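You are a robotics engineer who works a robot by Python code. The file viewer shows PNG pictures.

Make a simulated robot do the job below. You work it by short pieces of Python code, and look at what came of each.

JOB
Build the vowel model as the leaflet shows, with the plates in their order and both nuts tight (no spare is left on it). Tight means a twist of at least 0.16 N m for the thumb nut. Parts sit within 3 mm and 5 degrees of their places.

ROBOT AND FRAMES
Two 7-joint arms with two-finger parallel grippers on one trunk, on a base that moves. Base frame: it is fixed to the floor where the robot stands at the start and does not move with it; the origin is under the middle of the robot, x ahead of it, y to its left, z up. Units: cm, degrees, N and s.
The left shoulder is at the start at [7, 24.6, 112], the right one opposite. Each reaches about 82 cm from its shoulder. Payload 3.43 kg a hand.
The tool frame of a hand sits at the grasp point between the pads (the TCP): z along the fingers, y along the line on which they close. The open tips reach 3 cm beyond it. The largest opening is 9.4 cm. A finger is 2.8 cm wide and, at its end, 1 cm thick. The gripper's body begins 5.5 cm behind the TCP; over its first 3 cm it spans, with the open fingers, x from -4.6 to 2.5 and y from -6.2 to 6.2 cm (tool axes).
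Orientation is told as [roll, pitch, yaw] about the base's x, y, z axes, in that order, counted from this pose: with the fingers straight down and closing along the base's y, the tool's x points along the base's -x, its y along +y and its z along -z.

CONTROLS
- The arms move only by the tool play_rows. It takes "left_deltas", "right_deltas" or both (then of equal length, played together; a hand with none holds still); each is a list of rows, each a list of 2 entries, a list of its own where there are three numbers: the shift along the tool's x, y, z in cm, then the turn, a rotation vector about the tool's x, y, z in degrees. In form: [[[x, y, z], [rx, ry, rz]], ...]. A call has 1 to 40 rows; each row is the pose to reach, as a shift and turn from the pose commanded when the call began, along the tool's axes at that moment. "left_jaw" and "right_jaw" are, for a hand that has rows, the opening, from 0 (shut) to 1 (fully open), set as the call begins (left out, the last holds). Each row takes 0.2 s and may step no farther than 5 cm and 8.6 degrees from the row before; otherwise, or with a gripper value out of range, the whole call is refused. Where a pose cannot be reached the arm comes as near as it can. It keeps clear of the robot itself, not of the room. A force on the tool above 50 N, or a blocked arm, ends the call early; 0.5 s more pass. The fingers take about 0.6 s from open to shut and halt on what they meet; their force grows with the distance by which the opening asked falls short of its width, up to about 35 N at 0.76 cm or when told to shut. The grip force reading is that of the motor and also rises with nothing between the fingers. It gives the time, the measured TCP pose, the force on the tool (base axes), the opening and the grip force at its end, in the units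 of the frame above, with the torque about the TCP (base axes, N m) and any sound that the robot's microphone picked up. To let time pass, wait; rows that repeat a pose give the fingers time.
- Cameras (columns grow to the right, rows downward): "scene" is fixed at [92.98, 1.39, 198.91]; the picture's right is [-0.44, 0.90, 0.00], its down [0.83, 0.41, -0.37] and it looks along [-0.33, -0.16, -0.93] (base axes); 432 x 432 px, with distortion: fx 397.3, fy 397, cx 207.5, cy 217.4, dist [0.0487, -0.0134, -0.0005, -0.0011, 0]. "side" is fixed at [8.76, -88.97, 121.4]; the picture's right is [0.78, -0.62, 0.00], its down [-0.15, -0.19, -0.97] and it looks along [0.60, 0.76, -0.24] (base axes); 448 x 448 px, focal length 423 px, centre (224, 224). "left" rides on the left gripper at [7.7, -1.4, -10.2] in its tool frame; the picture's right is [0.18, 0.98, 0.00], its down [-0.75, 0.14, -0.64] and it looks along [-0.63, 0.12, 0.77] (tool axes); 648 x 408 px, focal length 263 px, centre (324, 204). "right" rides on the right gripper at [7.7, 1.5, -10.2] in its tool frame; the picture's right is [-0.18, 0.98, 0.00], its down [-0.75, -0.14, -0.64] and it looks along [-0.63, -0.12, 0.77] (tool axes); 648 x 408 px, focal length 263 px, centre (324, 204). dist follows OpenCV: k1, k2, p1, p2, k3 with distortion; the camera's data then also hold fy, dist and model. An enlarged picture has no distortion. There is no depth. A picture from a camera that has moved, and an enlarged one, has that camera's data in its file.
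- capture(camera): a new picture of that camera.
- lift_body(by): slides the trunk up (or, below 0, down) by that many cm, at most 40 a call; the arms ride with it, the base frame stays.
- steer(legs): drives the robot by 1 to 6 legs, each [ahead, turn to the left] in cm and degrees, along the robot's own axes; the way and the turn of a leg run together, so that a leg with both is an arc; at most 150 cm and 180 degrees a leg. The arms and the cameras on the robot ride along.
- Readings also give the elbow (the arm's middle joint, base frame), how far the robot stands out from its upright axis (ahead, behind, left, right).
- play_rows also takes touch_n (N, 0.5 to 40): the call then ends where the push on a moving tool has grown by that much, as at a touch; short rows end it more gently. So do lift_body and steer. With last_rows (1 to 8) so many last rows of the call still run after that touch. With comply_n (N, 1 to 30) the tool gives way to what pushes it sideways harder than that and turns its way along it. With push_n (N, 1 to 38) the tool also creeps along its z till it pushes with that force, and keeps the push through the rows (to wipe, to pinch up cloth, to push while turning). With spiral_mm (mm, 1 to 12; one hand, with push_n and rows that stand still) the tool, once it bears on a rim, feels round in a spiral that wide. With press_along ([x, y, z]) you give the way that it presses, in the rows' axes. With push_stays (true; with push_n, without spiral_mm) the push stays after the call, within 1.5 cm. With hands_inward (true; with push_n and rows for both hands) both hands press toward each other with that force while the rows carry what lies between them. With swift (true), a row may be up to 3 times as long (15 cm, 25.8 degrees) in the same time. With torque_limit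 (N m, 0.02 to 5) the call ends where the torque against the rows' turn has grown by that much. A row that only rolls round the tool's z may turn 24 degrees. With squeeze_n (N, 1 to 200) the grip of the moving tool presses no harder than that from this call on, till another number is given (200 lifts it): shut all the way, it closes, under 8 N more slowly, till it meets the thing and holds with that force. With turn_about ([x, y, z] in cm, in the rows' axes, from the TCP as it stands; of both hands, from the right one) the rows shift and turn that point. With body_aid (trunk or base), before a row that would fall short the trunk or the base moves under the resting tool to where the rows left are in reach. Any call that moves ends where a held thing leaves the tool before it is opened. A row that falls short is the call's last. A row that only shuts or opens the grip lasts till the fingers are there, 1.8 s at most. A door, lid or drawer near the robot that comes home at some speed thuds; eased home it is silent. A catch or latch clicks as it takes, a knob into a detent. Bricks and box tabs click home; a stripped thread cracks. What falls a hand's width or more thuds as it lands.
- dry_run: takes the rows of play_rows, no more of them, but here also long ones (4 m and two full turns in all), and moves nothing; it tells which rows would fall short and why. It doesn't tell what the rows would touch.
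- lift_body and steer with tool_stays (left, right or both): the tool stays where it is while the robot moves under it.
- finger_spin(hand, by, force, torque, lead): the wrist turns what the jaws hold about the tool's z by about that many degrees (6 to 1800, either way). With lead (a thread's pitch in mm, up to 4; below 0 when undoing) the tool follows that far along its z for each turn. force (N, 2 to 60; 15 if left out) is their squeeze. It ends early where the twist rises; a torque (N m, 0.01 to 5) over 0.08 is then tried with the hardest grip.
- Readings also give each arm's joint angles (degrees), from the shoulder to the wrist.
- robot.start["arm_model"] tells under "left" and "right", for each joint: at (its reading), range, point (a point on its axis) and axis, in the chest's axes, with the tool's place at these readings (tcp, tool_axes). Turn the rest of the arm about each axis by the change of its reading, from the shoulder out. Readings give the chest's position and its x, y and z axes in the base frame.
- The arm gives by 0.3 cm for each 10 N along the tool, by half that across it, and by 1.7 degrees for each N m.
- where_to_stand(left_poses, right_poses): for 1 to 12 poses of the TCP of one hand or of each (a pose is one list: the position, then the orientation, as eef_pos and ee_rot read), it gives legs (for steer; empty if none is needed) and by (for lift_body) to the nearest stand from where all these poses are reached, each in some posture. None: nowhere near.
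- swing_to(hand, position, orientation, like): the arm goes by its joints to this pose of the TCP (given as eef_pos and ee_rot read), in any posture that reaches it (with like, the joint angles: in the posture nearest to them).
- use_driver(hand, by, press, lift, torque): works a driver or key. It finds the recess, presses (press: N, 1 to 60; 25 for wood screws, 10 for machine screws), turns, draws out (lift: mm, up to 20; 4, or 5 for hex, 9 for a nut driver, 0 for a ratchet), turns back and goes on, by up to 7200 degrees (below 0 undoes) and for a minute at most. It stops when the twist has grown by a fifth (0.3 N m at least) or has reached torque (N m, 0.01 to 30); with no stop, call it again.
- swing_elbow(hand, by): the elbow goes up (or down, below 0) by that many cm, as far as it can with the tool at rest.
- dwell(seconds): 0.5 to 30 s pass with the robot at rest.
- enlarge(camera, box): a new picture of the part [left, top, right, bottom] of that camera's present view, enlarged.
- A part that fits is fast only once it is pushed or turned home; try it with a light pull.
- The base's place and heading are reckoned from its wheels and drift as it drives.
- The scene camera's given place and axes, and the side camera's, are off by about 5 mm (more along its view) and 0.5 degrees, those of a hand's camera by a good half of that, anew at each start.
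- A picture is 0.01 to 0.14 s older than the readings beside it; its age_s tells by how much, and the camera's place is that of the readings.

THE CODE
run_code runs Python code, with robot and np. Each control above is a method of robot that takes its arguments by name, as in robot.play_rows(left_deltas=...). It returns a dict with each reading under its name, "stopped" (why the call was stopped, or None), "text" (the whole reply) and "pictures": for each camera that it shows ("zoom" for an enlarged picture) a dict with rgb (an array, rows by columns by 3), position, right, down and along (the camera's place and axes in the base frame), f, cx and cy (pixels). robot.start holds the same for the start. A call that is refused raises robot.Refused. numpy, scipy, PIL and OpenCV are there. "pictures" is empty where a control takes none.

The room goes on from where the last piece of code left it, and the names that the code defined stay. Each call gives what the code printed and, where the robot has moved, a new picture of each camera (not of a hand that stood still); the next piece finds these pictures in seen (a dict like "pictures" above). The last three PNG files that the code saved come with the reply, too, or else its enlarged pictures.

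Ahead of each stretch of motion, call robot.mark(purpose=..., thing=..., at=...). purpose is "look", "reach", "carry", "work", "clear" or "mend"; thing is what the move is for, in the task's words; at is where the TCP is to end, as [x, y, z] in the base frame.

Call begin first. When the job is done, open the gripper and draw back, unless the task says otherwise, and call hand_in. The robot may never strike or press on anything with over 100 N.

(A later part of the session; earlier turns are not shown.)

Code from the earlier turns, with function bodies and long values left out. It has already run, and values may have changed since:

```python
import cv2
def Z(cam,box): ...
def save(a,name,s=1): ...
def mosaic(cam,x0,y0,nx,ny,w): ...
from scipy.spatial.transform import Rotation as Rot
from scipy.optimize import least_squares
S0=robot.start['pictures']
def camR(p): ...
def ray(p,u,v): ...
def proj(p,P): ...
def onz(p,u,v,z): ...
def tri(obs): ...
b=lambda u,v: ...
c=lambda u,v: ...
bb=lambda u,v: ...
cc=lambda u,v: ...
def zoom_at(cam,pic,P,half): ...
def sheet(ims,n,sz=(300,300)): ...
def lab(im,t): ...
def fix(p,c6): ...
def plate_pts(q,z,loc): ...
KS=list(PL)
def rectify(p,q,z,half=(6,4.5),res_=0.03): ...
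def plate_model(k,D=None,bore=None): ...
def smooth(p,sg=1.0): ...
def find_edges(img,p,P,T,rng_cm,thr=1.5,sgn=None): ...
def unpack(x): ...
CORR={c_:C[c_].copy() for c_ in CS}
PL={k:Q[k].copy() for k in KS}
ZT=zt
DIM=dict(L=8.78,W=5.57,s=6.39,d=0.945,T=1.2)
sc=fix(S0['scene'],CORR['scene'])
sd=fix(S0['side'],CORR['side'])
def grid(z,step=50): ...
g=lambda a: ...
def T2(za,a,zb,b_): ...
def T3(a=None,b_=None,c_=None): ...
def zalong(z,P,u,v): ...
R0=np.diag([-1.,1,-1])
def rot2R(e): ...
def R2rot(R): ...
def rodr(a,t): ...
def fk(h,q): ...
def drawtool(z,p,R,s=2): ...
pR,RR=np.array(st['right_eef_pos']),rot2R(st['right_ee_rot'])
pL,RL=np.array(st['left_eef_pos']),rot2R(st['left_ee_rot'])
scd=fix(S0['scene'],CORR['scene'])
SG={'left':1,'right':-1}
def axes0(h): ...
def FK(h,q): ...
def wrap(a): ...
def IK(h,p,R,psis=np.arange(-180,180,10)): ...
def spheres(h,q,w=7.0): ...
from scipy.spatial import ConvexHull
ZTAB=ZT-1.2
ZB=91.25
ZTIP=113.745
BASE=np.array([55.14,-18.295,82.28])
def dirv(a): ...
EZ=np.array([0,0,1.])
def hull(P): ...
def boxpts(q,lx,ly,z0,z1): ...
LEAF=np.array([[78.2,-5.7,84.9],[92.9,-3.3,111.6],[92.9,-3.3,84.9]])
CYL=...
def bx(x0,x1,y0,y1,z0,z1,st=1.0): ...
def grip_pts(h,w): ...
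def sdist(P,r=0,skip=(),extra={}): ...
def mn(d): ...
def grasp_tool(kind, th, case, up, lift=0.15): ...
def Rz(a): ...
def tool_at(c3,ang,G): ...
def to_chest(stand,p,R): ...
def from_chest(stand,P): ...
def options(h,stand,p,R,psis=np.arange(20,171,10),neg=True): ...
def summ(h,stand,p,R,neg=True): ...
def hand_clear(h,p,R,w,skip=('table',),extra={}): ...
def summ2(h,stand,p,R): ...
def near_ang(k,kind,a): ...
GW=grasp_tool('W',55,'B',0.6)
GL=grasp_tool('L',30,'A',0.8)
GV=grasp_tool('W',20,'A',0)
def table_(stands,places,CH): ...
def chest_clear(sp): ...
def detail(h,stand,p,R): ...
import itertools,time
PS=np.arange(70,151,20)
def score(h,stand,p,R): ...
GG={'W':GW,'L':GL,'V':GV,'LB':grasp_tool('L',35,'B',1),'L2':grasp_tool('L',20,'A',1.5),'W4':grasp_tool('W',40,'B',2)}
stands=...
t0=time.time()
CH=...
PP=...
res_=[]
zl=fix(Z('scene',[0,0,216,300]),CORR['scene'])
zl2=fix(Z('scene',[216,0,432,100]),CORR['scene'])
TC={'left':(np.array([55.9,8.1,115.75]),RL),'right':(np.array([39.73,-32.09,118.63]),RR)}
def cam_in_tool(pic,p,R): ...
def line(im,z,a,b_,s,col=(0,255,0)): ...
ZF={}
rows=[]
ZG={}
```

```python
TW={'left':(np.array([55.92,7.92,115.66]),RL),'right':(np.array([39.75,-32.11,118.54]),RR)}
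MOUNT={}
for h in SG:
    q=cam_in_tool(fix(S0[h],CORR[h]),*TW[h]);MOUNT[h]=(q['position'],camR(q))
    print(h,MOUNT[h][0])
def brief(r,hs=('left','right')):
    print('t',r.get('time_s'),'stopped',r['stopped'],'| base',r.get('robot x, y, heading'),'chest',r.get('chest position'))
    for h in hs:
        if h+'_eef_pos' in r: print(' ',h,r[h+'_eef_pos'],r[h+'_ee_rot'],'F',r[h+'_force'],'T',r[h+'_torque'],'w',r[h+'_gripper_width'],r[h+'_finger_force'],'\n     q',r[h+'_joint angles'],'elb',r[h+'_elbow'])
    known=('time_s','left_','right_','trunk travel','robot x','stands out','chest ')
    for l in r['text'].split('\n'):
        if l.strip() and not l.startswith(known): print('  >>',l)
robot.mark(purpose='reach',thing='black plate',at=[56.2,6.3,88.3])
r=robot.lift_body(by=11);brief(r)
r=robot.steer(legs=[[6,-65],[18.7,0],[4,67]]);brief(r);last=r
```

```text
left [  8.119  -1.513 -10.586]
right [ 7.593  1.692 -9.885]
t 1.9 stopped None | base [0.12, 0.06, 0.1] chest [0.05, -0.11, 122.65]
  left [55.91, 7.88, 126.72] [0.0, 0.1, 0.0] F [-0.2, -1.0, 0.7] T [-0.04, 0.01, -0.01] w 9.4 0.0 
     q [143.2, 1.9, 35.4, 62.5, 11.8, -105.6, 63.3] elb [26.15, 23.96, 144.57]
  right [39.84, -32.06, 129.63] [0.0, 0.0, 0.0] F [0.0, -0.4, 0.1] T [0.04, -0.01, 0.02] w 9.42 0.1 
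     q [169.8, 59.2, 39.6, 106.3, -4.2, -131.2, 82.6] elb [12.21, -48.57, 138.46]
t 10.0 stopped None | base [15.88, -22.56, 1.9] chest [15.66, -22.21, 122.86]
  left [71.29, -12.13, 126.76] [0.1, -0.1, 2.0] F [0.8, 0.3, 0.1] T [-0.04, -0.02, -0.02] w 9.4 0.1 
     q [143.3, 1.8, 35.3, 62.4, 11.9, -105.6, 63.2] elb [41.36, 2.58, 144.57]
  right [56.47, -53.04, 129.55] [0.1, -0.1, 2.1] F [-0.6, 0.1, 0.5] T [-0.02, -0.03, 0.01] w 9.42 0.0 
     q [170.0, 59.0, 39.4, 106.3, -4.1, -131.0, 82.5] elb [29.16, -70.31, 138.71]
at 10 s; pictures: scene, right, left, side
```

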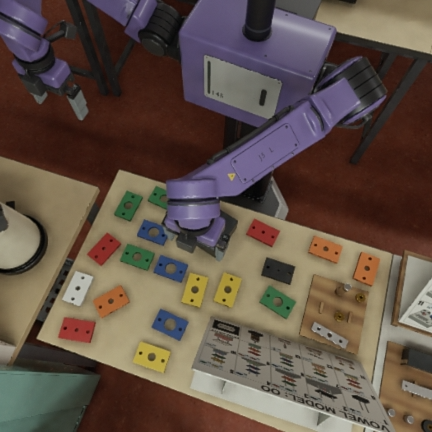

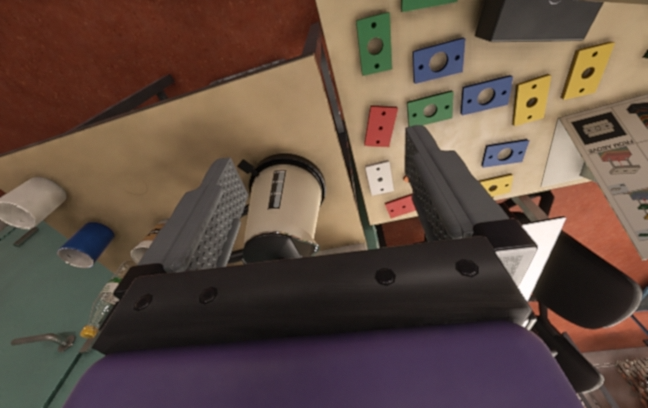

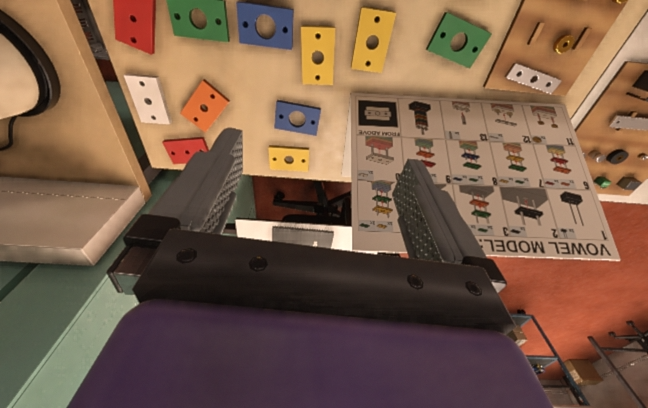

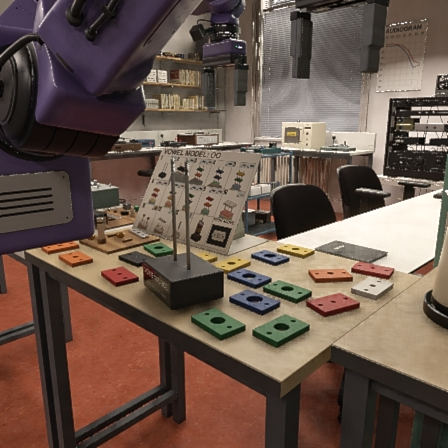

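```python
def cam_from_tool(h,pic,p,R):
    q={k:v for k,v in pic.items()};q['position']=p+R@MOUNT[h][0];q['right'],q['down'],q['along']=MOUNT[h][1]@R.T;return q
def occl(h,pic,w,uv,margin=2.0):
    q=cam_from_tool(h,pic,np.zeros(3),np.eye(3));out=np.zeros(len(uv),bool);m=margin*pic['f']/263
    bs=[bx(-2.5,2.5,-4.9,4.9,-8,-5.5,9)]
    for sg in(-1,1): bs+=[bx(-1.4,1.4,w/2,w/2+1.0,0,3,9)*[1,sg,1],bx(-1.5,1.5,w/2-.15,w/2+1.55,-6.5,0.1,9)*[1,sg,1]]
    for B_ in bs:
        Eq=ConvexHull(proj(q,B_)).equations;out|=((uv@Eq[:,:2].T+Eq[:,2]).max(1)<m)
    return out
def move_pose(p,R,x): return p+x[:3],Rot.from_rotvec(np.radians(x[3:6])).as_matrix()@R
def plate_world(k):
    P,T=plate_model(k);Pw=plate_pts(PL[k],ZT,P);return Pw,plate_pts(PL[k],ZT,P+T)-Pw
ON=set(KS)
def zoom_pts(cam,q,P,pad=1.0,maxz=6):
    uv=proj(q,P);dep=(P-q['position'])@q['along'];h_,w_=q['rgb'].shape[:2]
    if dep.min()<2: return None
    m=pad*q['f']/dep.mean();lo=np.maximum(uv.min(0)-m,0);hi=np.minimum(uv.max(0)+m,[w_,h_])
    if np.any(hi-lo<12): return None
    c_=(lo+hi)/2;hw=np.maximum((hi-lo)/2,np.array([w_,h_])/maxz/2);lo=np.maximum(c_-hw,0);hi=np.minimum(c_+hw,[w_,h_])
    return Z(cam,[*lo,*hi])
def localize(h,p,R,w,rngs=(.6,.35,.2,.1,.08),keys=None,extra=(),show=None,prior=(.5,.5,.5,.7,.7,.7),nmax=7):
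    full=robot.capture(camera=h)['pictures'][h];q=cam_from_tool(h,full,p,R);items=[]
    for k in (keys if keys is not None else ON):
        P,T=plate_world(k)
        if ((P-q['position'])@q['along']).min()<2: continue
        uv=proj(q,P);vis=(uv[:,0]>0)&(uv[:,0]<648)&(uv[:,1]>0)&(uv[:,1]<408)&~occl(h,full,w,uv)
        if vis.mean()>.35: items.append((np.linalg.norm(P.mean(0)-q['position'])/vis.mean(),k,P,T))
    items=sorted(items,key=lambda a:a[0])[:nmax];obs=[]
    for _,k,P,T in items+[(0,*e) for e in extra]:
        z=zoom_pts(h,q,P,max(rngs[0],.5)+.3)
        if z is not None: obs.append((k,z,P,T))
    x=np.zeros(6)
    for rg in rngs:
        pp,RR_=move_pose(p,R,x);E=[]
        for k,z,P,T in obs:
            qq=cam_from_tool(h,z,pp,RR_);ok,tg,n,pc=find_edges(smooth(z,1.0 if rg<.25 else 2.0),qq,P,T,rg,thr=2.0)
            ok&=~occl(h,z,w,proj(qq,P));E.append((ok,tg,n,pc))
        def res(x):
            pp,RR_=move_pose(p,R,x);r=[x/prior*.3]
            for (k,z,P,T),(ok,tg,n,pc) in zip(obs,E): r.append((((proj(cam_from_tool(h,z,pp,RR_),P)-tg)*n).sum(1)/pc)[ok]/(rg*.2))
            return np.concatenate(r)
        o=least_squares(res,x,loss='cauchy');x=o.x
    pp,RR_=move_pose(p,R,x);e=np.abs(o.fun[6:])*rg*.2
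    print('loc',h,[a[0] for a in obs],'corr',x,'n',len(e),'med %.3f inl %.2f'%(np.median(e),(e<.03).mean()))
    if show:
        im=cv2.resize(full['rgb'],None,fx=2,fy=2);qq=cam_from_tool(h,full,pp,RR_)
        for k,z,P,T in obs:
            for u in proj(qq,P)*2: cv2.circle(im,tuple(u.astype(int)),1,(255,0,255),-1)
        save(im,show)
    return pp,RR_,(float(np.median(e)),float((e<.03).mean()))
def reading(r,h): return np.array(r[h+'_eef_pos']),rot2R(r[h+'_ee_rot'])
for h in SG:
    p,R=reading(last,h);pp,RR_,ql=localize(h,p,R,9.4,rngs=(1.2,.8,.6,.35,.2,.1,.08),show=h+'.png',prior=(2,2,.5,.7,.7,2),nmax=10)
    TW[h]=(pp,RR_);print(pp,R2rot(RR_))
full=robot.capture(camera='left')['pictures']['left']
zs=[[Z('left',[x0,y0,x0+150,y0+94]) for x0 in(345,480)] for y0 in(88,172)]
A_=LEAF[0]+[0,0,.3];up_=LEAF[1]-LEAF[0];up_/=np.linalg.norm(up_);al=np.array([-.155,.988,0]);al-=up_*(al@up_)
X,Y=np.meshgrid(np.arange(44,-1,-.027),np.arange(31,-1,-.027));Pw=A_+X.ravel()[:,None]*al+Y.ravel()[:,None]*up_;out=np.zeros((*X.shape,3),np.uint8)
for row in zs:
    for z in row:
        uv=(proj(cam_from_tool('left',z,*TW['left']),Pw)-.5).astype(np.float32);u=uv[:,0].reshape(X.shape);v=uv[:,1].reshape(X.shape)
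        m=(u>0)&(u<647)&(v>0)&(v<407);out[m]=cv2.remap(np.ascontiguousarray(z['rgb']),u,v,cv2.INTER_CUBIC)[m]
save(g(out),'leaf.png')
```

```text
loc left ['y1', 'b2', 'y2', 'b3', 'g4', 'o1', 'y3', 'g3', 'w', 'r1'] corr [ 0.161  0.033 -0.137 -0.129  0.187  0.124] n 953 med 0.009 inl 0.97
[ 71.451 -12.097 126.623] [-0.023  0.091  2.124]
loc right ['g2', 'b1', 'r1', 'b2', 'w', 'g3', 'y1', 'y2', 'b3', 'r2'] corr [ 0.313  0.35  -0.072 -0.174 -0.041  0.143] n 960 med 0.008 inl 0.88
[ 56.783 -52.69  129.478] [-0.075 -0.135  2.244]
at 10 s; pictures: left.png, right.png, leaf.png
```

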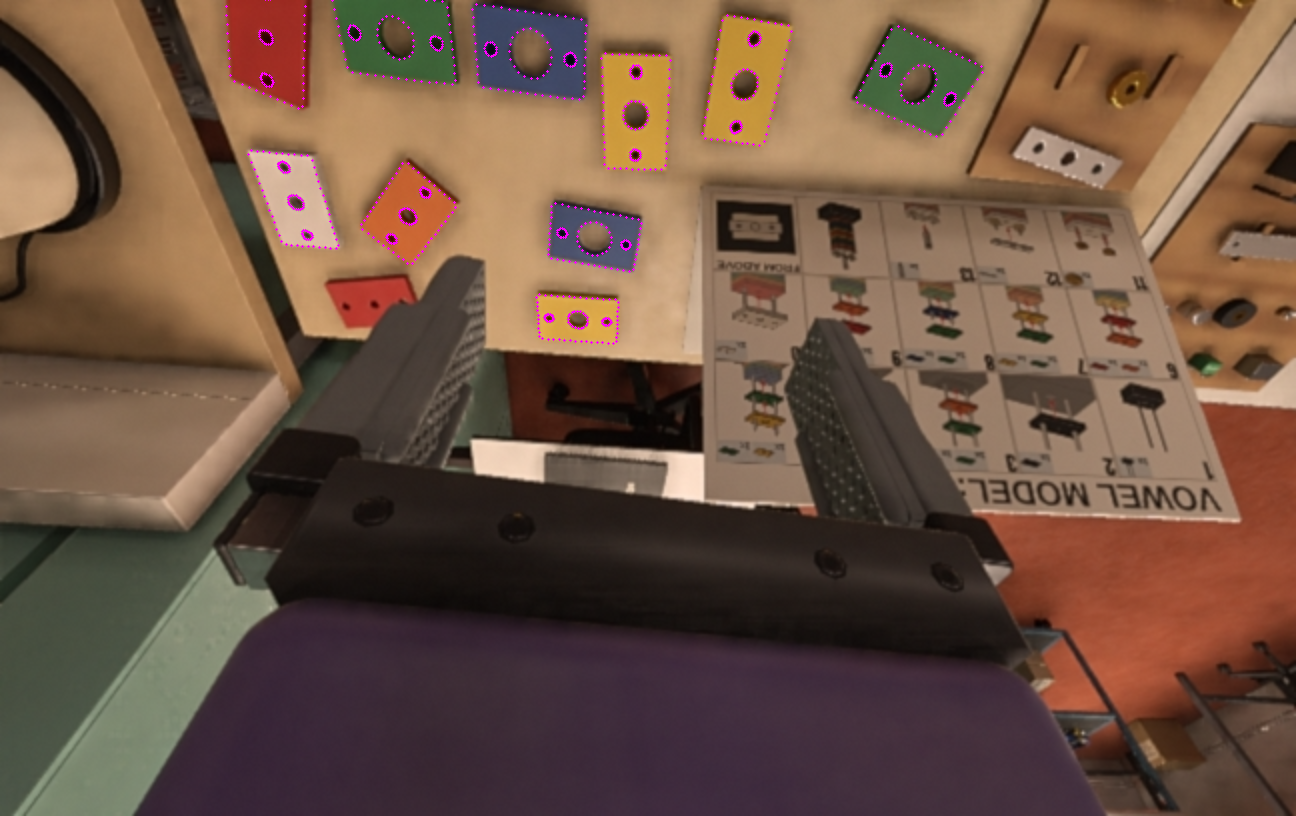

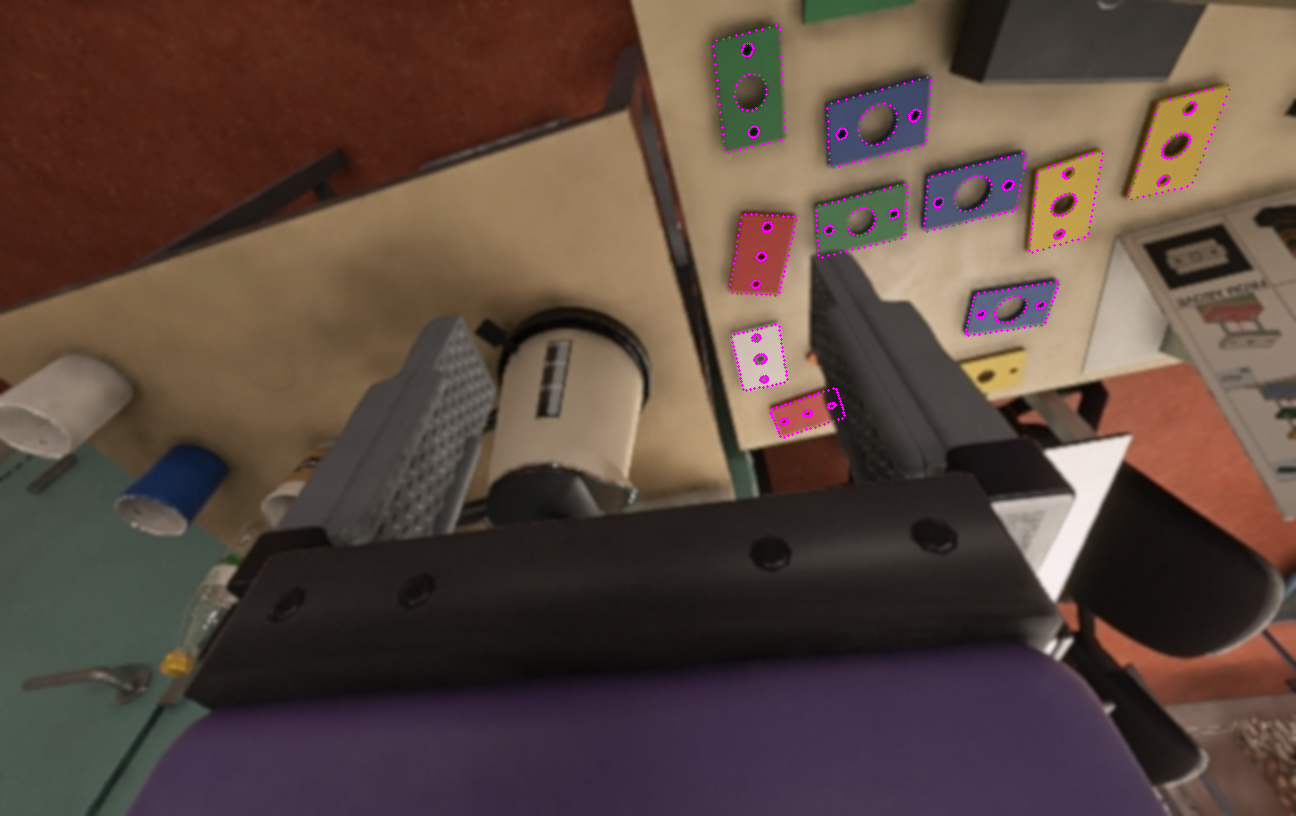

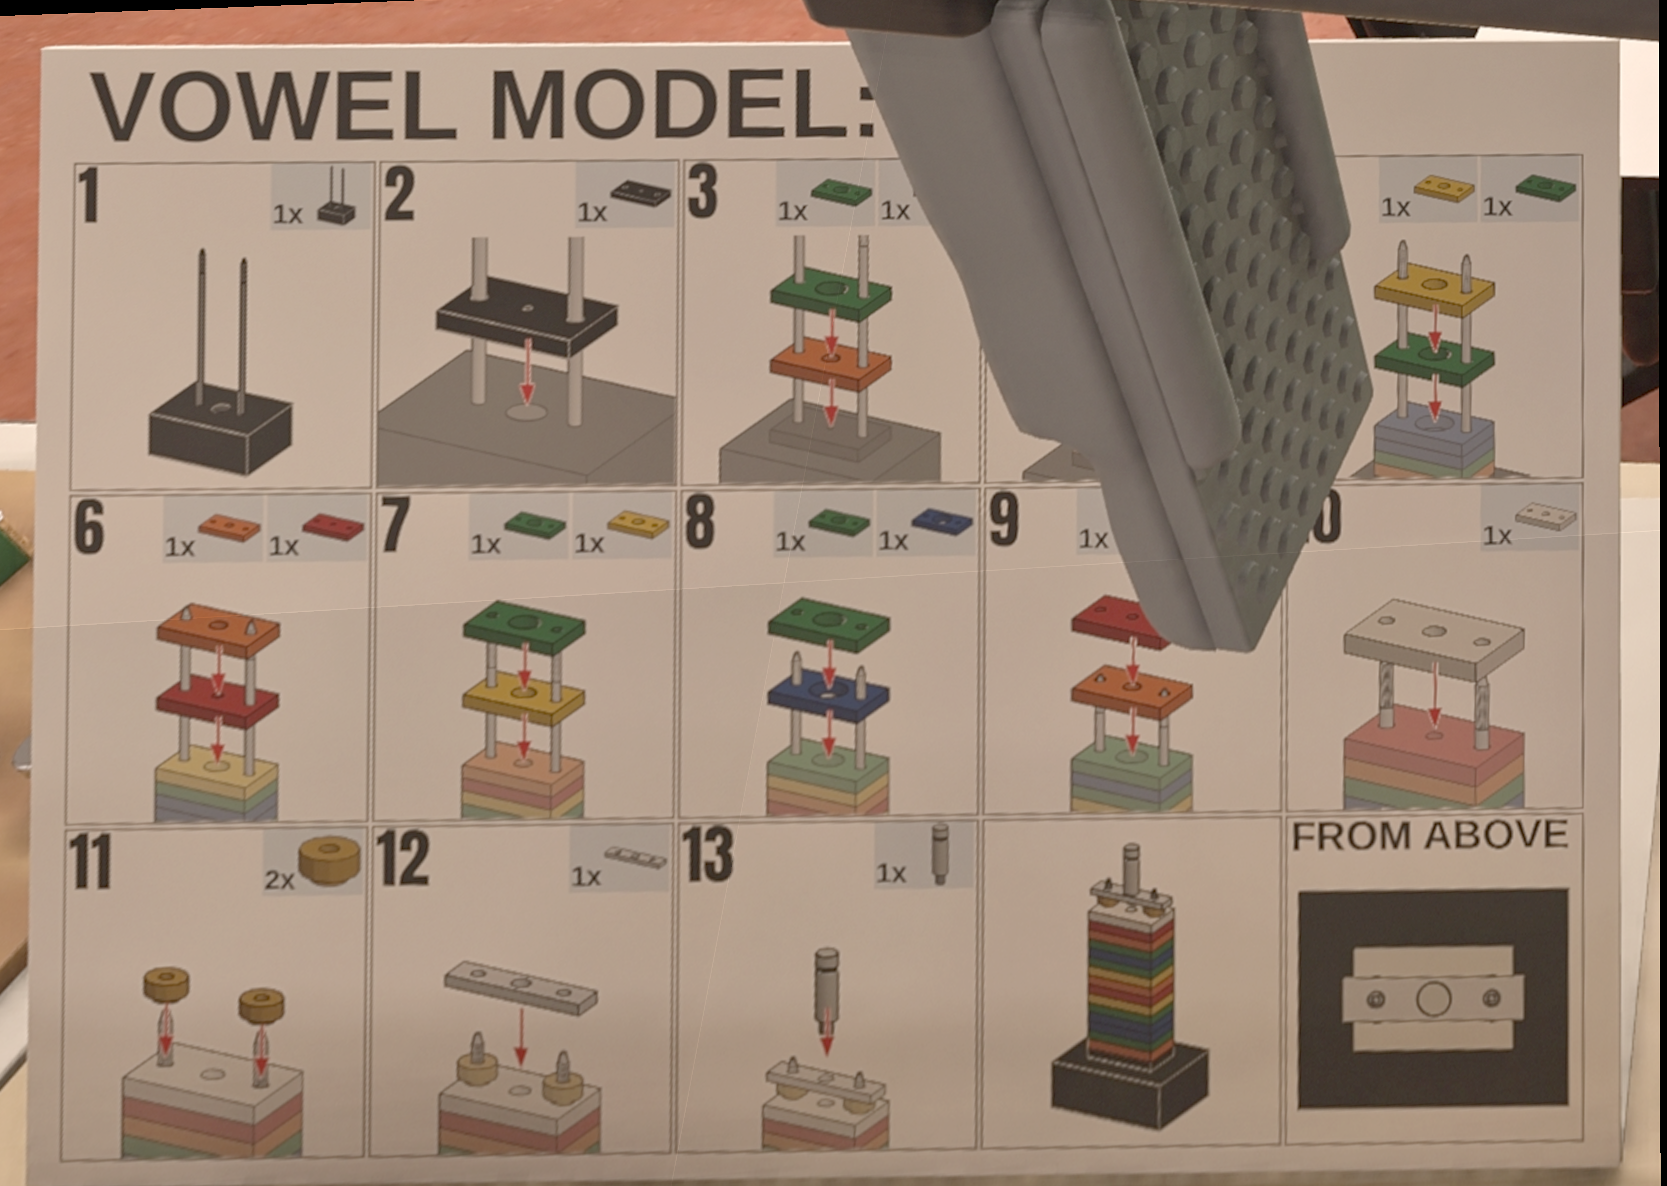

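```python
STAND=[15.95,-22.3,2.15,123.0]
OFF={h:TW[h][0]-reading(last,h)[0] for h in SG}
JAW={'left':9.4,'right':9.4};NST=0
def rv(R): return np.degrees(Rot.from_matrix(R).as_rotvec())
def dense(keys,rad=6.0):
    # keys: (p,R[,corner radius]); rounded polyline in position and rotation
    Rm=keys[len(keys)//2][1]
    V=np.array([np.concatenate([k[0],rv(k[1]@Rm.T)]) for k in keys]);out=[V[0]];cur=V[0]
    Ln=lambda a,b_:max(np.linalg.norm((a-b_)[:3]),1e-6)
    for i in range(1,len(V)-1):
        r_=keys[i][2] if len(keys[i])>2 else rad
        fa=min(r_/Ln(V[i],V[i-1]),.5 if i>1 else .85);fb=min(r_/Ln(V[i],V[i+1]),.5 if i<len(V)-2 else .85)
        a=V[i]+(V[i-1]-V[i])*fa;b_=V[i]+(V[i+1]-V[i])*fb
        out+=[cur+(a-cur)*t for t in np.linspace(0,1,30)[1:]]
        out+=[a*(1-t)**2+2*t*(1-t)*V[i]+b_*t*t for t in np.linspace(0,1,30)[1:]];cur=b_
    out+=[cur+(V[-1]-cur)*t for t in np.linspace(0,1,30)[1:]]
    return np.array(out),Rm
def plan(keys,v=4.0,w=7.0,rad=6.0,n=None,ramp=3.0):
    D,Rm=dense(keys,rad);d=np.diff(D,axis=0)
    s=np.concatenate([[0],np.cumsum(np.maximum(np.linalg.norm(d[:,:3],axis=1)/v,np.linalg.norm(d[:,3:],axis=1)/w)+1e-9)])
    N=n or max(2,int(np.ceil(s[-1]+min(ramp,s[-1]*1.0+1))));rp=min(ramp,N/2)
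    t=np.linspace(0,N,20*N+1);vel=np.minimum(1,np.minimum(t,N-t)/rp);vel=vel*vel*(3-2*vel);u=np.cumsum(vel);u=u/u[-1]*s[-1];u=u[20::20]
    V=np.stack([np.interp(u,s,D[:,i]) for i in range(6)],1)
    return [(a[:3],Rot.from_rotvec(np.radians(a[3:])).as_matrix()@Rm) for a in V]
def to_rows(h,poses):
    p0,R0_=TW[h];return [[[round(float(a),4) for a in R0_.T@(p-p0)],[round(float(a),4) for a in rv(R0_.T@R)]] for p,R in poses]
def psi_of(h,q):
    f=FK(h,q);n=f['W']-f['S'];n/=np.linalg.norm(n);dn=-EZ+n*n[2];dn/=np.linalg.norm(dn);e=f['E']-f['S']
    return np.degrees(np.arctan2(e@np.cross(n,dn)*SG[h],e@dn))
def other_spheres(h):
    o_='left' if h=='right' else 'right';sp,f=spheres(o_,np.array(last[o_+'_joint angles']));P=from_chest(STAND,sp[:,:3]);p,R=TW[o_]
    return np.vstack([np.c_[P,sp[:,3]],[[*(p+R@np.array(a[:3])),a[3]] for a in((0,0,-8,6),(0,3.5,-1,4),(0,-3.5,-1,4),(8.7,0,-11.4,3.5),(0,0,-13,4.5))]])
def stack_hull(): return {'stack':hull(boxpts(BASE,8.95,5.75,ZB,ZB+1.2*NST))} if NST else {}
def check(h,poses,w,held=None,skip=(),dry=True,verbose=False):
    Fg,Bd=grip_pts(h,w);P0=np.vstack([Fg,Bd]);ex=stack_hull()
    for k in ON: ex['p_'+k]=hull(boxpts(PL[k],8.8,5.6,ZTAB,ZT))
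    hc=[];hl=[];ac=[];oc=[];q=np.array(last[h+'_joint angles']);ps0=psi_of(h,q);OS=other_spheres(h)
    for i,(p,R) in enumerate(poses):
        P=P0@R.T+p;hc.append((*mn(sdist(P,0,skip,ex)),i))
        oc.append(round(float((np.linalg.norm(P[::3,None]-OS[None,:,:3],axis=2)-OS[:,3]).min()),1))
        if held is not None: hl.append((*mn(sdist(held@R.T+p,0,skip,ex)),i))
        op=options(h,STAND,p,R,np.arange(60,171,10),neg=False);op=[a for a in op if a[1][0]>0]
        if op:
            a=min(op,key=lambda a:np.abs(a[1]-q).sum()+5*max(0,10-a[3]));q=a[1];ac.append((*a[2],i,int(a[0])))
            if verbose: print(i,p,a[0],np.round(q).astype(int),a[2])
        else: ac.append((-99,'noIK',i,0))
    print('check',h,len(poses),'rows; hand',min(hc),'held',min(hl) if hl else None,'arm',min(ac),'other',min(oc),'psi',round(ps0),'->',ac[-1][3],np.round(q).astype(int))
    if dry:
        t=robot.dry_run(**{h+'_deltas':to_rows(h,poses)})['text'];print('  dry:',t[:400])
def play(P,jaw={},show=True,**kw):
    global last
    args={};N=max(len(v) for v in P.values())
    for h,poses in P.items():
        args[h+'_deltas']=to_rows(h,list(poses)+[poses[-1]]*(N-len(poses)))
        if h in jaw: args[h+'_jaw']=float(min(1,jaw[h]/9.4))
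    r=robot.play_rows(**args,**kw);last=r
    for h,poses in P.items():
        p,R=reading(r,h);JAW[h]=r[h+'_gripper_width']
        if r['stopped'] or np.linalg.norm(p+OFF[h]-poses[-1][0])>0.6:
            TW[h]=(p+OFF[h],Rz(0.15)@R if np.linalg.norm(rv(R@poses[-1][1].T))>1 else poses[-1][1]);print('  pose taken from the reading:',h)
        else: TW[h]=poses[-1]
        if show: print('  reading - target',h,p-poses[-1][0],rv(R@poses[-1][1].T),'psi',round(psi_of(h,r[h+'_joint angles'])))
    STAND[3]=r['chest position'][2]
    if show: brief(r,list(P))
    return r
def up(T,d): return (T[0]+np.array(d if np.ndim(d) else [0,0,d],float),T[1])
def mixR(Ra,Rb,t): return Rot.from_rotvec(Rot.from_matrix(Rb@Ra.T).as_rotvec()*t).as_matrix()@Ra
def grasp_pose(k,kind,a): 
    return tool_at([*PL[k][:2],ZTAB],near_ang(k,'L' if kind[0]=='L' else 'W',a),GG[kind])
GG['L']=grasp_tool('L',30,'A',0.8,lift=0.2)
Tg=grasp_pose('k','L',180);T0=TW['left']
P1=plan([T0,(np.array([63,5,116.]),mixR(T0[1],Tg[1],.6),12),up(Tg,[0,0,10]),up(Tg,3.2)])
check('left',P1,9.4,verbose=True);print(Tg[0])
```

```text
0 [ 71.304 -11.799 126.438] 160 [ 145    1   32   65   14 -103   60] (np.float64(9.78), 'chest')
1 [ 70.543 -10.259 125.481] 160 [148   4  31  72  10 -96  58] (np.float64(10.29), 'chest')
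2 [ 69.184  -7.512 123.774] 160 [153   8  28  83   4 -86  54] (np.float64(11.19), 'chest')
3 [ 67.698  -4.505 121.906] 160 [158  11  24  94  -2 -76  50] (np.float64(12.13), 'chest')
4 [ 66.188  -1.611 119.889] 150 [160  22  27 103 -17 -71  56] (np.float64(14.36), 'chest')
5 [ 64.632   0.979 117.524] 140 [160  33  28 112 -33 -69  64] (14.07, 'easel')
6 [ 63.053   3.127 114.769] 130 [159  44  29 120 -48 -69  72] (12.9, 'easel')
7 [ 61.493   4.682 111.632] 120 [156  55  30 127 -62 -72  80] (10.67, 'easel')
8 [ 60.016   5.52  108.197] 120 [158  57  23 133 -74 -66  85] (11.26, 'easel')
9 [ 58.638   5.804 104.625] 120 [156  59  17 137 -88 -62  92] (10.53, 'easel')
10 [ 57.405   6.031 100.998] 120 [ 152   60   13  140 -103  -59  100] (9.95, 'easel')
11 [56.601  6.179 97.249] 120 [ 143   60   13  140 -116  -59  109] (8.8, 'easel')
12 [56.275  6.239 93.809] 120 [ 133   60   16  138 -126  -59  115] (6.98, 'easel')
13 [56.253  6.243 91.935] 120 [ 127   60   18  137 -130  -59  117] (6.37, 'easel')
14 [56.253  6.243 91.604] 120 [ 126   60   18  136 -130  -59  117] (6.18, 'easel')
check left 15 rows; hand (2.2, 'p_k', 14) held None arm (6.18, 'easel', 14, 120) other 29.9 psi 156 -> 120 [ 126   60   18  136 -130  -59  117]
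  dry: every row is in reach
[56.253  6.243 88.404]
at 10 s; pictures: scene, side
```

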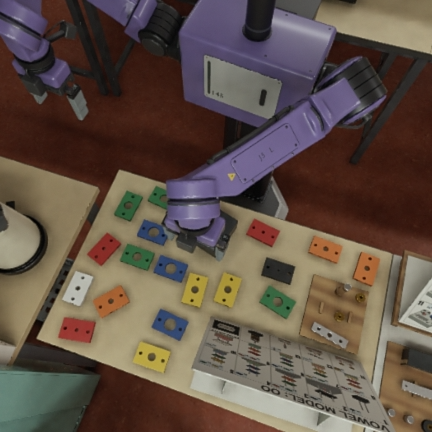

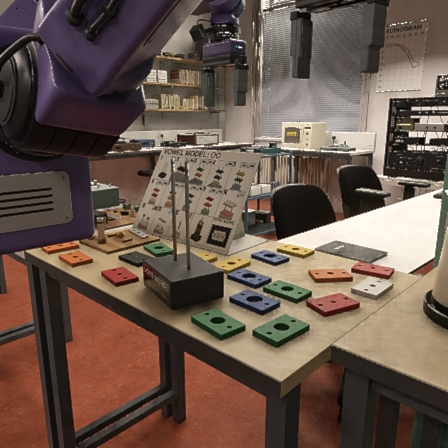

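```python
robot.mark(purpose='reach',thing='black plate',at=[float(a) for a in Tg[0]])
r=play({'left':P1},jaw={'left':9.4})
pp,RR_,ql=localize('left',*TW['left'],9.4,show='a.png')
print(pp-TW['left'][0],pp-reading(r,'left')[0])
```

```text
reading - target left [-0.043 -0.193  0.246] [ 0.025 -0.198 -0.25 ] psi 114
t 14.0 stopped None | base [15.87, -22.56, 1.9] chest [15.65, -22.17, 122.84]
  left [56.21, 6.05, 91.85] [0.0, -30.2, 7.1] F [-0.1, 0.2, 0.3] T [-0.04, 0.0, 0.03] w 9.4 0.1 
     q [122.7, 65.6, 23.7, 136.5, -128.5, -62.5, 112.7] elb [33.43, 29.09, 127.25]
  >> left joints allow a turn about the tool's z of: [350.0, -70.0]
loc left ['k', 'g4', 'y1', 'y2', 'b3', 'r2'] corr [ 0.053 -0.027  0.052 -0.001 -0.054 -0.166] n 470 med 0.009 inl 0.99
[ 0.053 -0.027  0.052] [ 0.095  0.166 -0.193]
at 14 s; pictures: scene, left, side, a.png
```

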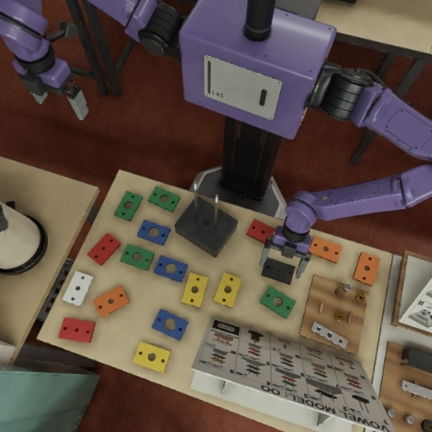

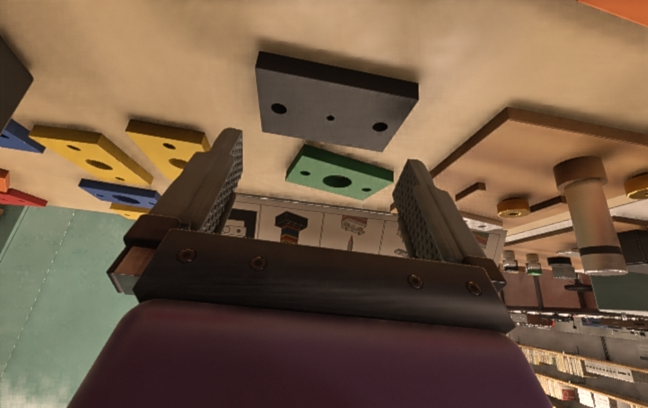

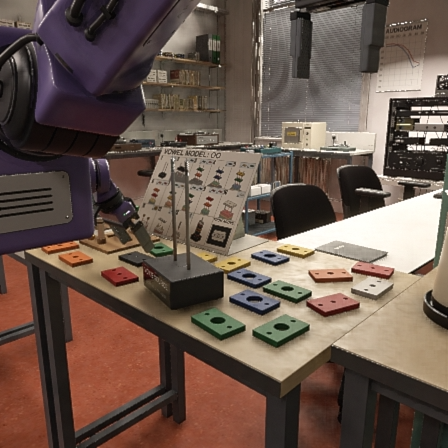

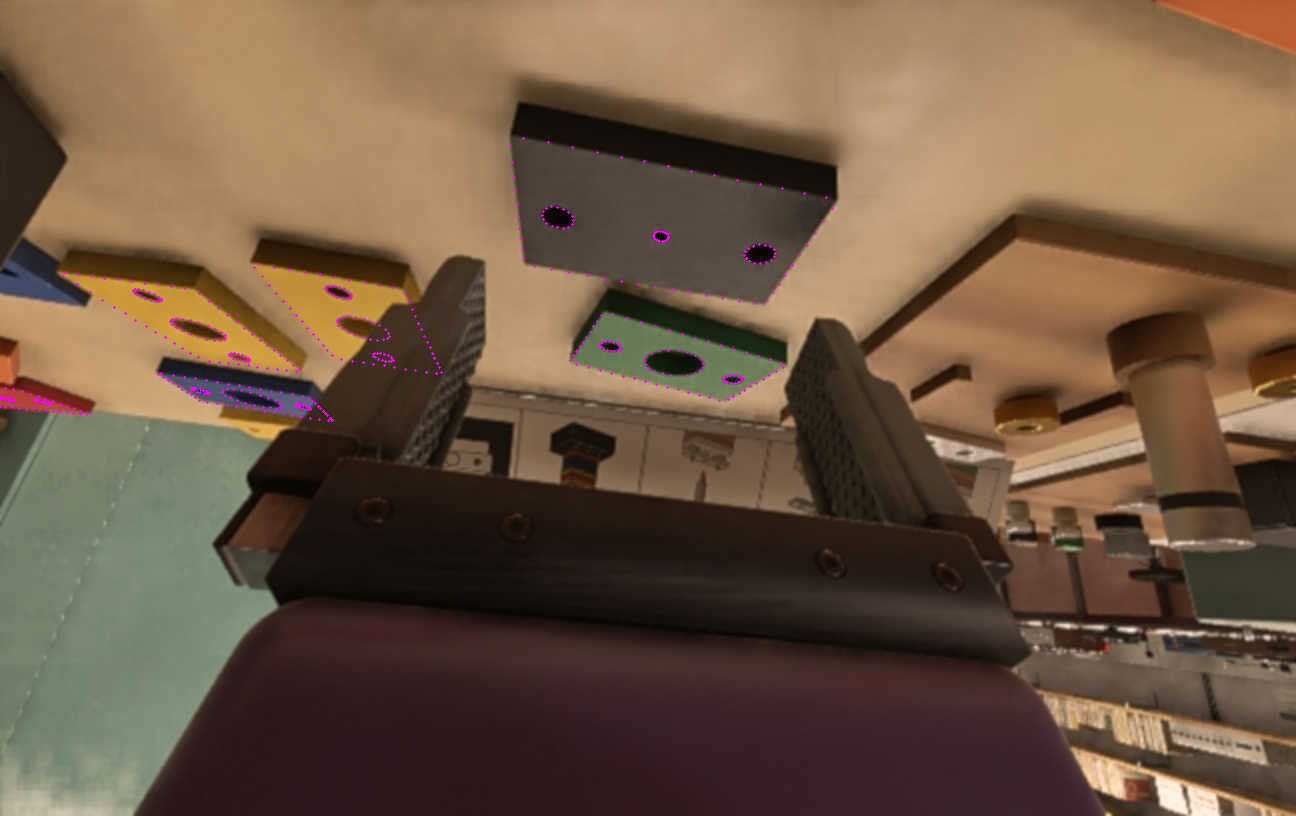

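```python
TW['left']=(pp,RR_)
r=play({'left':plan([TW['left'],Tg],n=6,ramp=2)},touch_n=5)
if not r['stopped']:
    r=play({'left':[TW['left']]},jaw={'left':0})
pp,RR_,ql=localize('left',*TW['left'],8.8,keys=['g4','y1','y2','b3'],rngs=(.3,.2,.1,.08))
print(pp-Tg[0])
z=Z('left',[190,90,450,250]);save(z,'a.png',2)
```

```text
reading - target left [-0.143 -0.173  0.056] [ 0.098 -0.088 -0.2  ] psi 117
t 15.9 stopped None | base [15.87, -22.56, 1.9] chest [15.67, -22.17, 122.84]
  left [56.11, 6.07, 88.46] [0.1, -30.1, 7.1] F [-1.0, 0.4, -0.4] T [0.04, 0.0, 0.01] w 9.4 0.0 
     q [114.6, 62.1, 25.6, 132.8, -135.4, -60.4, 117.9] elb [35.31, 28.07, 126.46]
  >> left joints allow a turn about the tool's z of: [350.0, -60.0]
  reading - target left [-0.123 -0.183  0.056] [ 0.197 -0.176  0.051] psi 117
t 16.9 stopped None | base [15.87, -22.56, 1.9] chest [15.66, -22.17, 122.84]
  left [56.13, 6.06, 88.46] [0.2, -30.2, 7.3] F [0.3, 0.6, 0.6] T [0.01, -0.02, 0.03] w 8.74 35.2 
     q [114.4, 62.0, 25.8, 132.7, -135.3, -60.6, 118.3] elb [35.31, 28.23, 126.38]
  >> left joints allow a turn about the tool's z of: [350.0, -60.0]
loc left ['g4', 'y1', 'b3', 'y2'] corr [ 0.067 -0.02  -0.044  0.038 -0.032  0.133] n 318 med 0.006 inl 0.99
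[ 0.067 -0.02  -0.044]
at 17 s; pictures: scene, left, side, a.png
```

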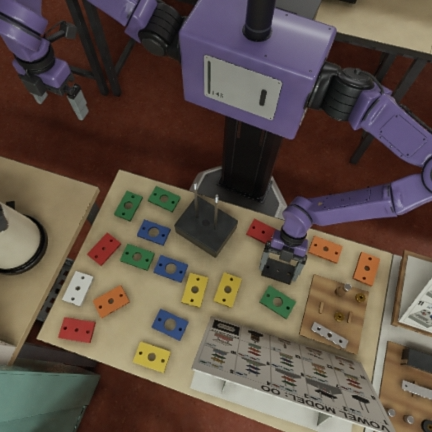

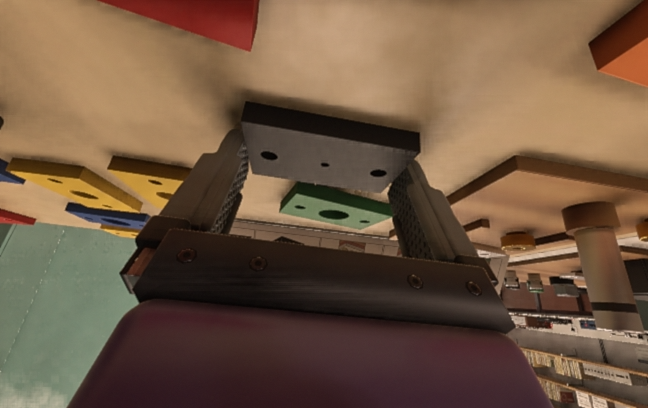

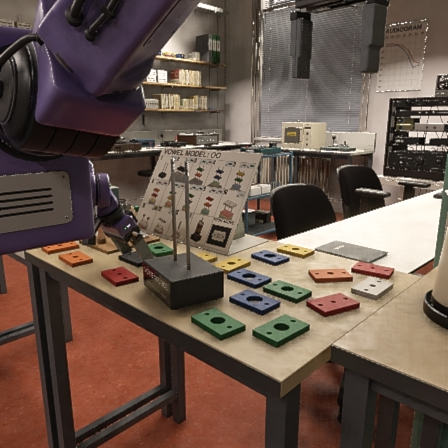

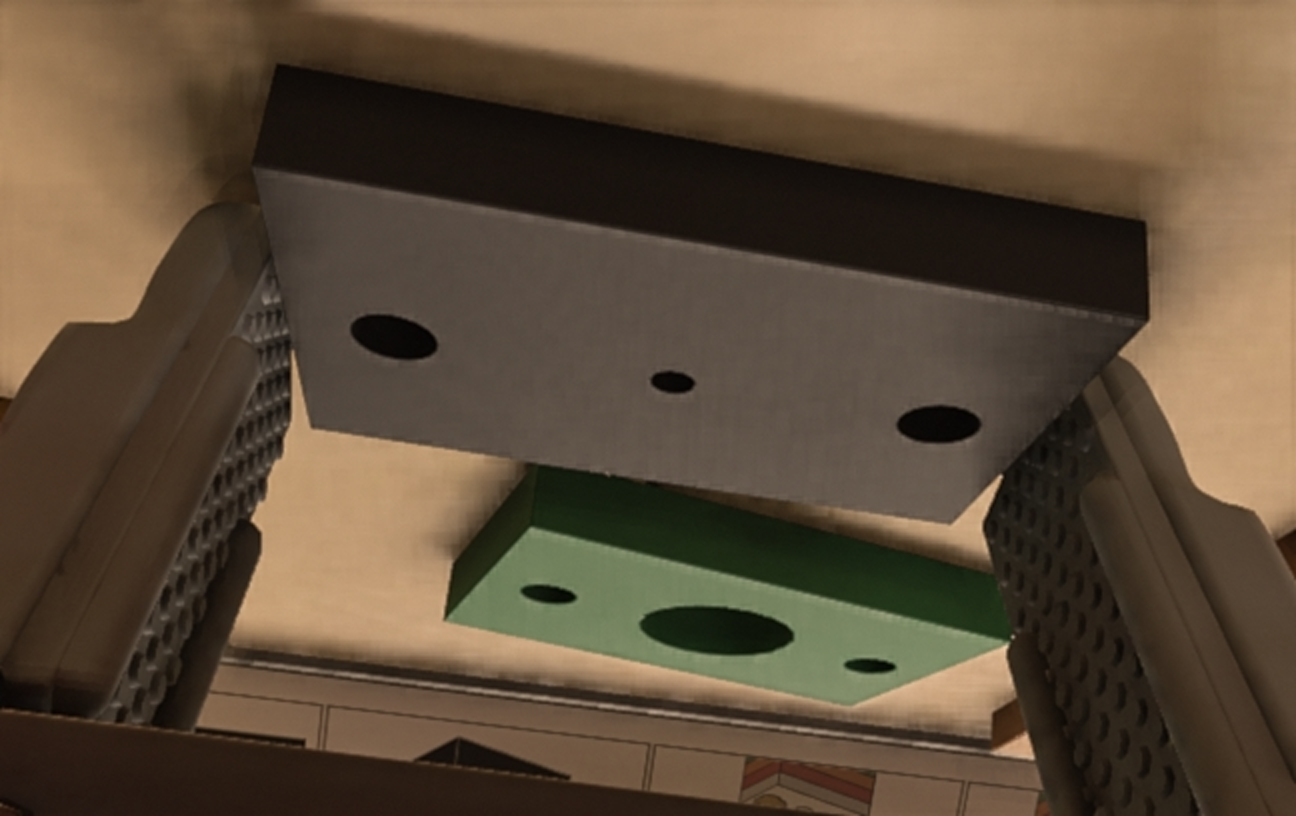

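```python
def box_edges(L,W,T_,cam):
    # extra edges (bottom and upright) of faces that a camera at cam (object frame, top at z=0) sees
    P=[];T=[]
    for sg in(-1,1):
        if sg*cam[1]>W/2+1.5:
            for t in np.linspace(-.46,.46,14): P.append([t*L,sg*W/2,-T_]);T.append([1,0,0])
            for s2 in(-1,1):
                for t in(.3,.5,.7): P.append([s2*L/2,sg*W/2,-T_*t]);T.append([0,0,1])
        if sg*cam[0]>L/2+1.5:
            for t in np.linspace(-.44,.44,10): P.append([sg*L/2,t*W,-T_]);T.append([0,1,0])
    return np.array(P,float).reshape(-1,3),np.array(T,float).reshape(-1,3)
def plate_full(k):
    def f(cam):
        P,T=plate_model(k);P2,T2=box_edges(DIM['L'],DIM['W'],1.2,cam);return np.vstack([P,P2]),np.vstack([T,T2])
    return f
def fit_obj(pics,model,p,R,rngs=(.3,.2,.1,.06),prior=(.3,.3,.3,1.5,1.5,1.5),mask=None,show=None,name=''):
    x=np.zeros(6);MM=[model(R.T@(q['position']-p)) for q in pics]
    for rg in rngs:
        pp,RR_=move_pose(p,R,x);E=[]
        for i,(q,(P,T)) in enumerate(zip(pics,MM)):
            Pw=P@RR_.T+pp;ok,tg,n,pc=find_edges(smooth(q,1.0 if rg<.25 else 1.6),q,Pw,T@RR_.T,rg,thr=1.5)
            if mask: ok&=~mask(i,q,proj(q,Pw))
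            E.append((ok,tg,n,pc))
        def res(x):
            pp,RR_=move_pose(p,R,x);r=[x/prior*.3]
            for q,(P,T),(ok,tg,n,pc) in zip(pics,MM,E): r.append((((proj(q,P@RR_.T+pp)-tg)*n).sum(1)/pc)[ok]/(rg*.2))
            return np.concatenate(r)
        o=least_squares(res,x,loss='cauchy');x=o.x
    pp,RR_=move_pose(p,R,x);e=np.abs(o.fun[6:])*rg*.2
    print('fit',name,'corr',x,'n',len(e),'med %.3f inl %.2f'%(np.median(e),(e<.03).mean()))
    if show is not None:
        for q,(P,T) in zip(pics,MM):
            im=g(q['rgb']).copy()
            for u in proj(q,P@RR_.T+pp): cv2.circle(im,tuple(u.astype(int)),1,(255,0,255),-1)
            show.append(im)
    return pp,RR_
def inhand(h,k,G0,show=None,**kw):
    full=robot.capture(camera=h)['pictures'][h];q=cam_from_tool(h,full,np.zeros(3),np.eye(3))
    z=zoom_pts(h,q,plate_model(k)[0]@G0[1].T+G0[0],1.5);z=cam_from_tool(h,z,np.zeros(3),np.eye(3))
    return fit_obj([z],plate_full(k),*G0,mask=lambda i,q,uv:occl(h,q,JAW[h]+.15,uv,margin=0.5),show=show,name='inhand '+k,**kw)
def rel(T,O): return T[1].T@(O[0]-T[0]),T[1].T@O[1]
def comp(T,G): return T[0]+T[1]@G[0],T[1]@G[1]
def tool_for(O,G): R=O[1]@G[1].T;return O[0]-R@G[0],R
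def plate_pose(k): return np.array([*PL[k][:2],ZT]),Rz(PL[k][2])
TW['left']=(pp,RR_);sh=[]
G=inhand('left','k',rel(TW['left'],plate_pose('k')),show=sh);print(G[0],rv(comp(TW['left'],G)[1]),comp(TW['left'],G)[0],plate_pose('k')[0])
save(sh[0],'a.png',1.5)
PLATE_PTS=bx(-4.4,4.4,-2.8,2.8,-1.2,0,.8)
def place_pose(h,G,zbot,T=None,ang=None):
    # tool pose that puts the held plate level on the rods' line with its underside at zbot
    c_=[tool_for((np.array([*BASE[:2],zbot+1.2]),Rz(BASE[2]+o)),G) for o in(0,180)]
    if ang is not None: return max(c_,key=lambda a:-(a[1][:,2]@dirv(ang)))
    return min(c_,key=lambda a:np.linalg.norm(rv(a[1]@(T or TW[h])[1].T)))
Tp=place_pose('left',G,ZTIP+1.0);T0=TW['left']
P2=plan([T0,up(T0,[0.5,0,8]),(np.array([58,-2,Tp[0][2]+2.5]),mixR(T0[1],Tp[1],.6),14),(Tp[0]+[0,2,2.0],Tp[1],4),Tp])
check('left',P2,8.8,held=PLATE_PTS@G[1].T+G[0],skip=('table','p_k'))
```

```text
fit inhand k corr [-0.007 -0.037  0.015 -0.122  0.079 -0.155] n 108 med 0.005 inl 1.00
[ 0.236 -0.012  2.478] [ 0.083  0.046 97.545] [57.349  6.348 86.097] [57.331  6.382 86.106]
check left 16 rows; hand (1.54, 'rodR', 15) held (1.01, 'rodL', 15) arm (4.54, 'easel', 0, 120) other 22.8 psi 117 -> 140 [152  26  63 130 -55 -69 104]
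  dry: every row is in reach
at 17 s; pictures: scene, side, a.png
```

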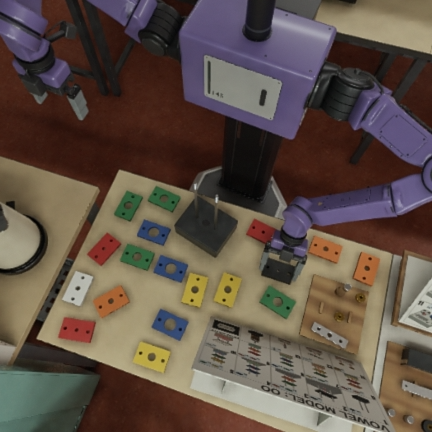

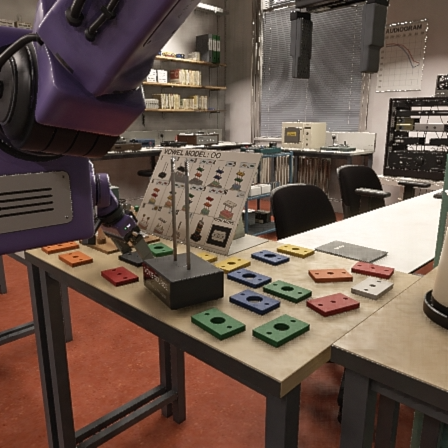

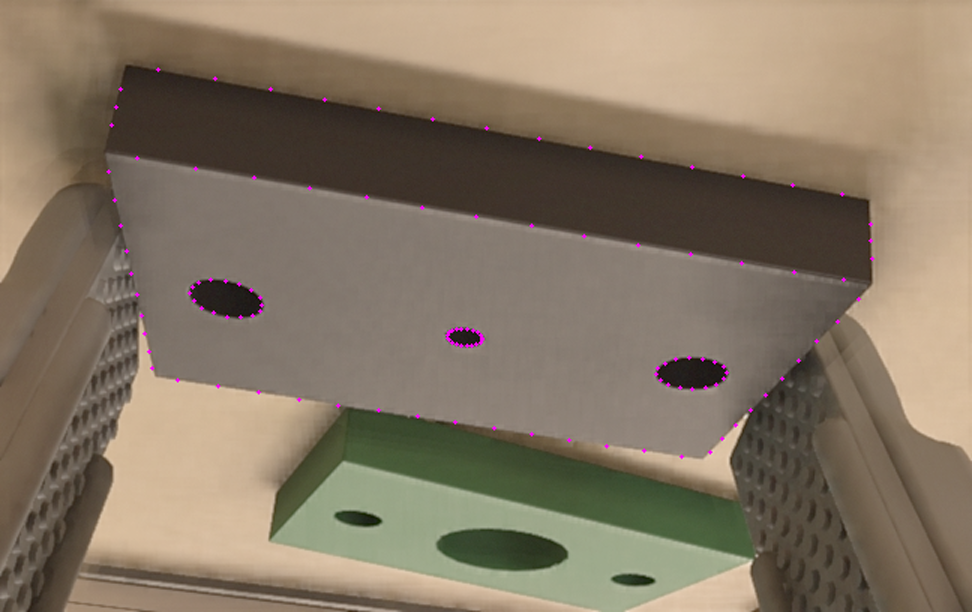

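```python
def carry_path(h,G,Tp,via=None,lift=8,over=2.5,v=4.0,w=7.0):
    T0=TW[h];d=T0[0]-Tp[0];d[2]=0;dist=np.linalg.norm(d);d/=dist
    via=via or [(Tp[0]+d*max(min(dist*.65,dist-2),12)+[0,0,over+1],mixR(T0[1],Tp[1],.7),14)]
    return plan([T0,(*up(T0,lift),5),*via,(Tp[0]+d*1.0+[0,0,over],Tp[1],3),Tp],v=v,w=w)
P2=carry_path('left',G,Tp,via=[(np.array([58,-1,Tp[0][2]+3.5]),mixR(T0[1],Tp[1],.6),12)])
HP=PLATE_PTS@G[1].T+G[0]
print([mn(sdist(HP@R.T+p,0,('table',)))[0] for p,R in P2])
robot.mark(purpose='carry',thing='black plate',at=[float(a) for a in place_pose('left',G,ZB)[0]])
ON.discard('k')
r=play({'left':P2})
sh=[];G1=inhand('left','k',G,show=sh)
O=comp(TW['left'],G1)
zs=[fix(zoom_at(c_,p_,O[0]-[0,0,1.5],6.5),CORR[c_]) for c_,p_ in(('side',sd),('scene',sc))]
O2=fit_obj(zs,plate_full('k'),*O,show=sh,name='fixed')
save(np.hstack([cv2.resize(a,(int(a.shape[1]*600/a.shape[0]),600)) for a in sh]),'a.png')
print(O[0],O2[0],BASE)
```

```text
[5.74, 5.74, 5.86, 8.7, 10.76, 10.8, 12.79, 11.65, 9.99, 7.82, 5.62, 3.97, 3.71, 2.81, 1.31, 1.01]
  reading - target left [-0.241 -0.017  0.163] [ 0.182  0.092 -0.018] psi 139
t 20.5 stopped None | base [15.87, -22.56, 1.9] chest [15.68, -22.16, 122.85]
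  left [53.87, -18.16, 118.37] [0.2, -30.0, -7.9] F [-0.8, -0.3, -1.0] T [0.01, -0.05, 0.05] w 8.74 35.1 
     q [150.7, 26.4, 64.5, 129.5, -54.5, -71.2, 104.5] elb [35.83, 13.46, 145.85]
  >> left joints allow a turn about the tool's z of: [320.0, -80.0]
fit inhand k corr [-0.007  0.005  0.005  0.052  0.151 -0.018] n 108 med 0.005 inl 1.00
fit fixed corr [-0.034  0.168  0.044  0.109  0.159  0.116] n 226 med 0.014 inl 0.78
[ 55.149 -18.291 115.945] [ 55.115 -18.123 115.989] [ 55.14  -18.295  82.28 ]
at 20 s; pictures: scene, left, side
```

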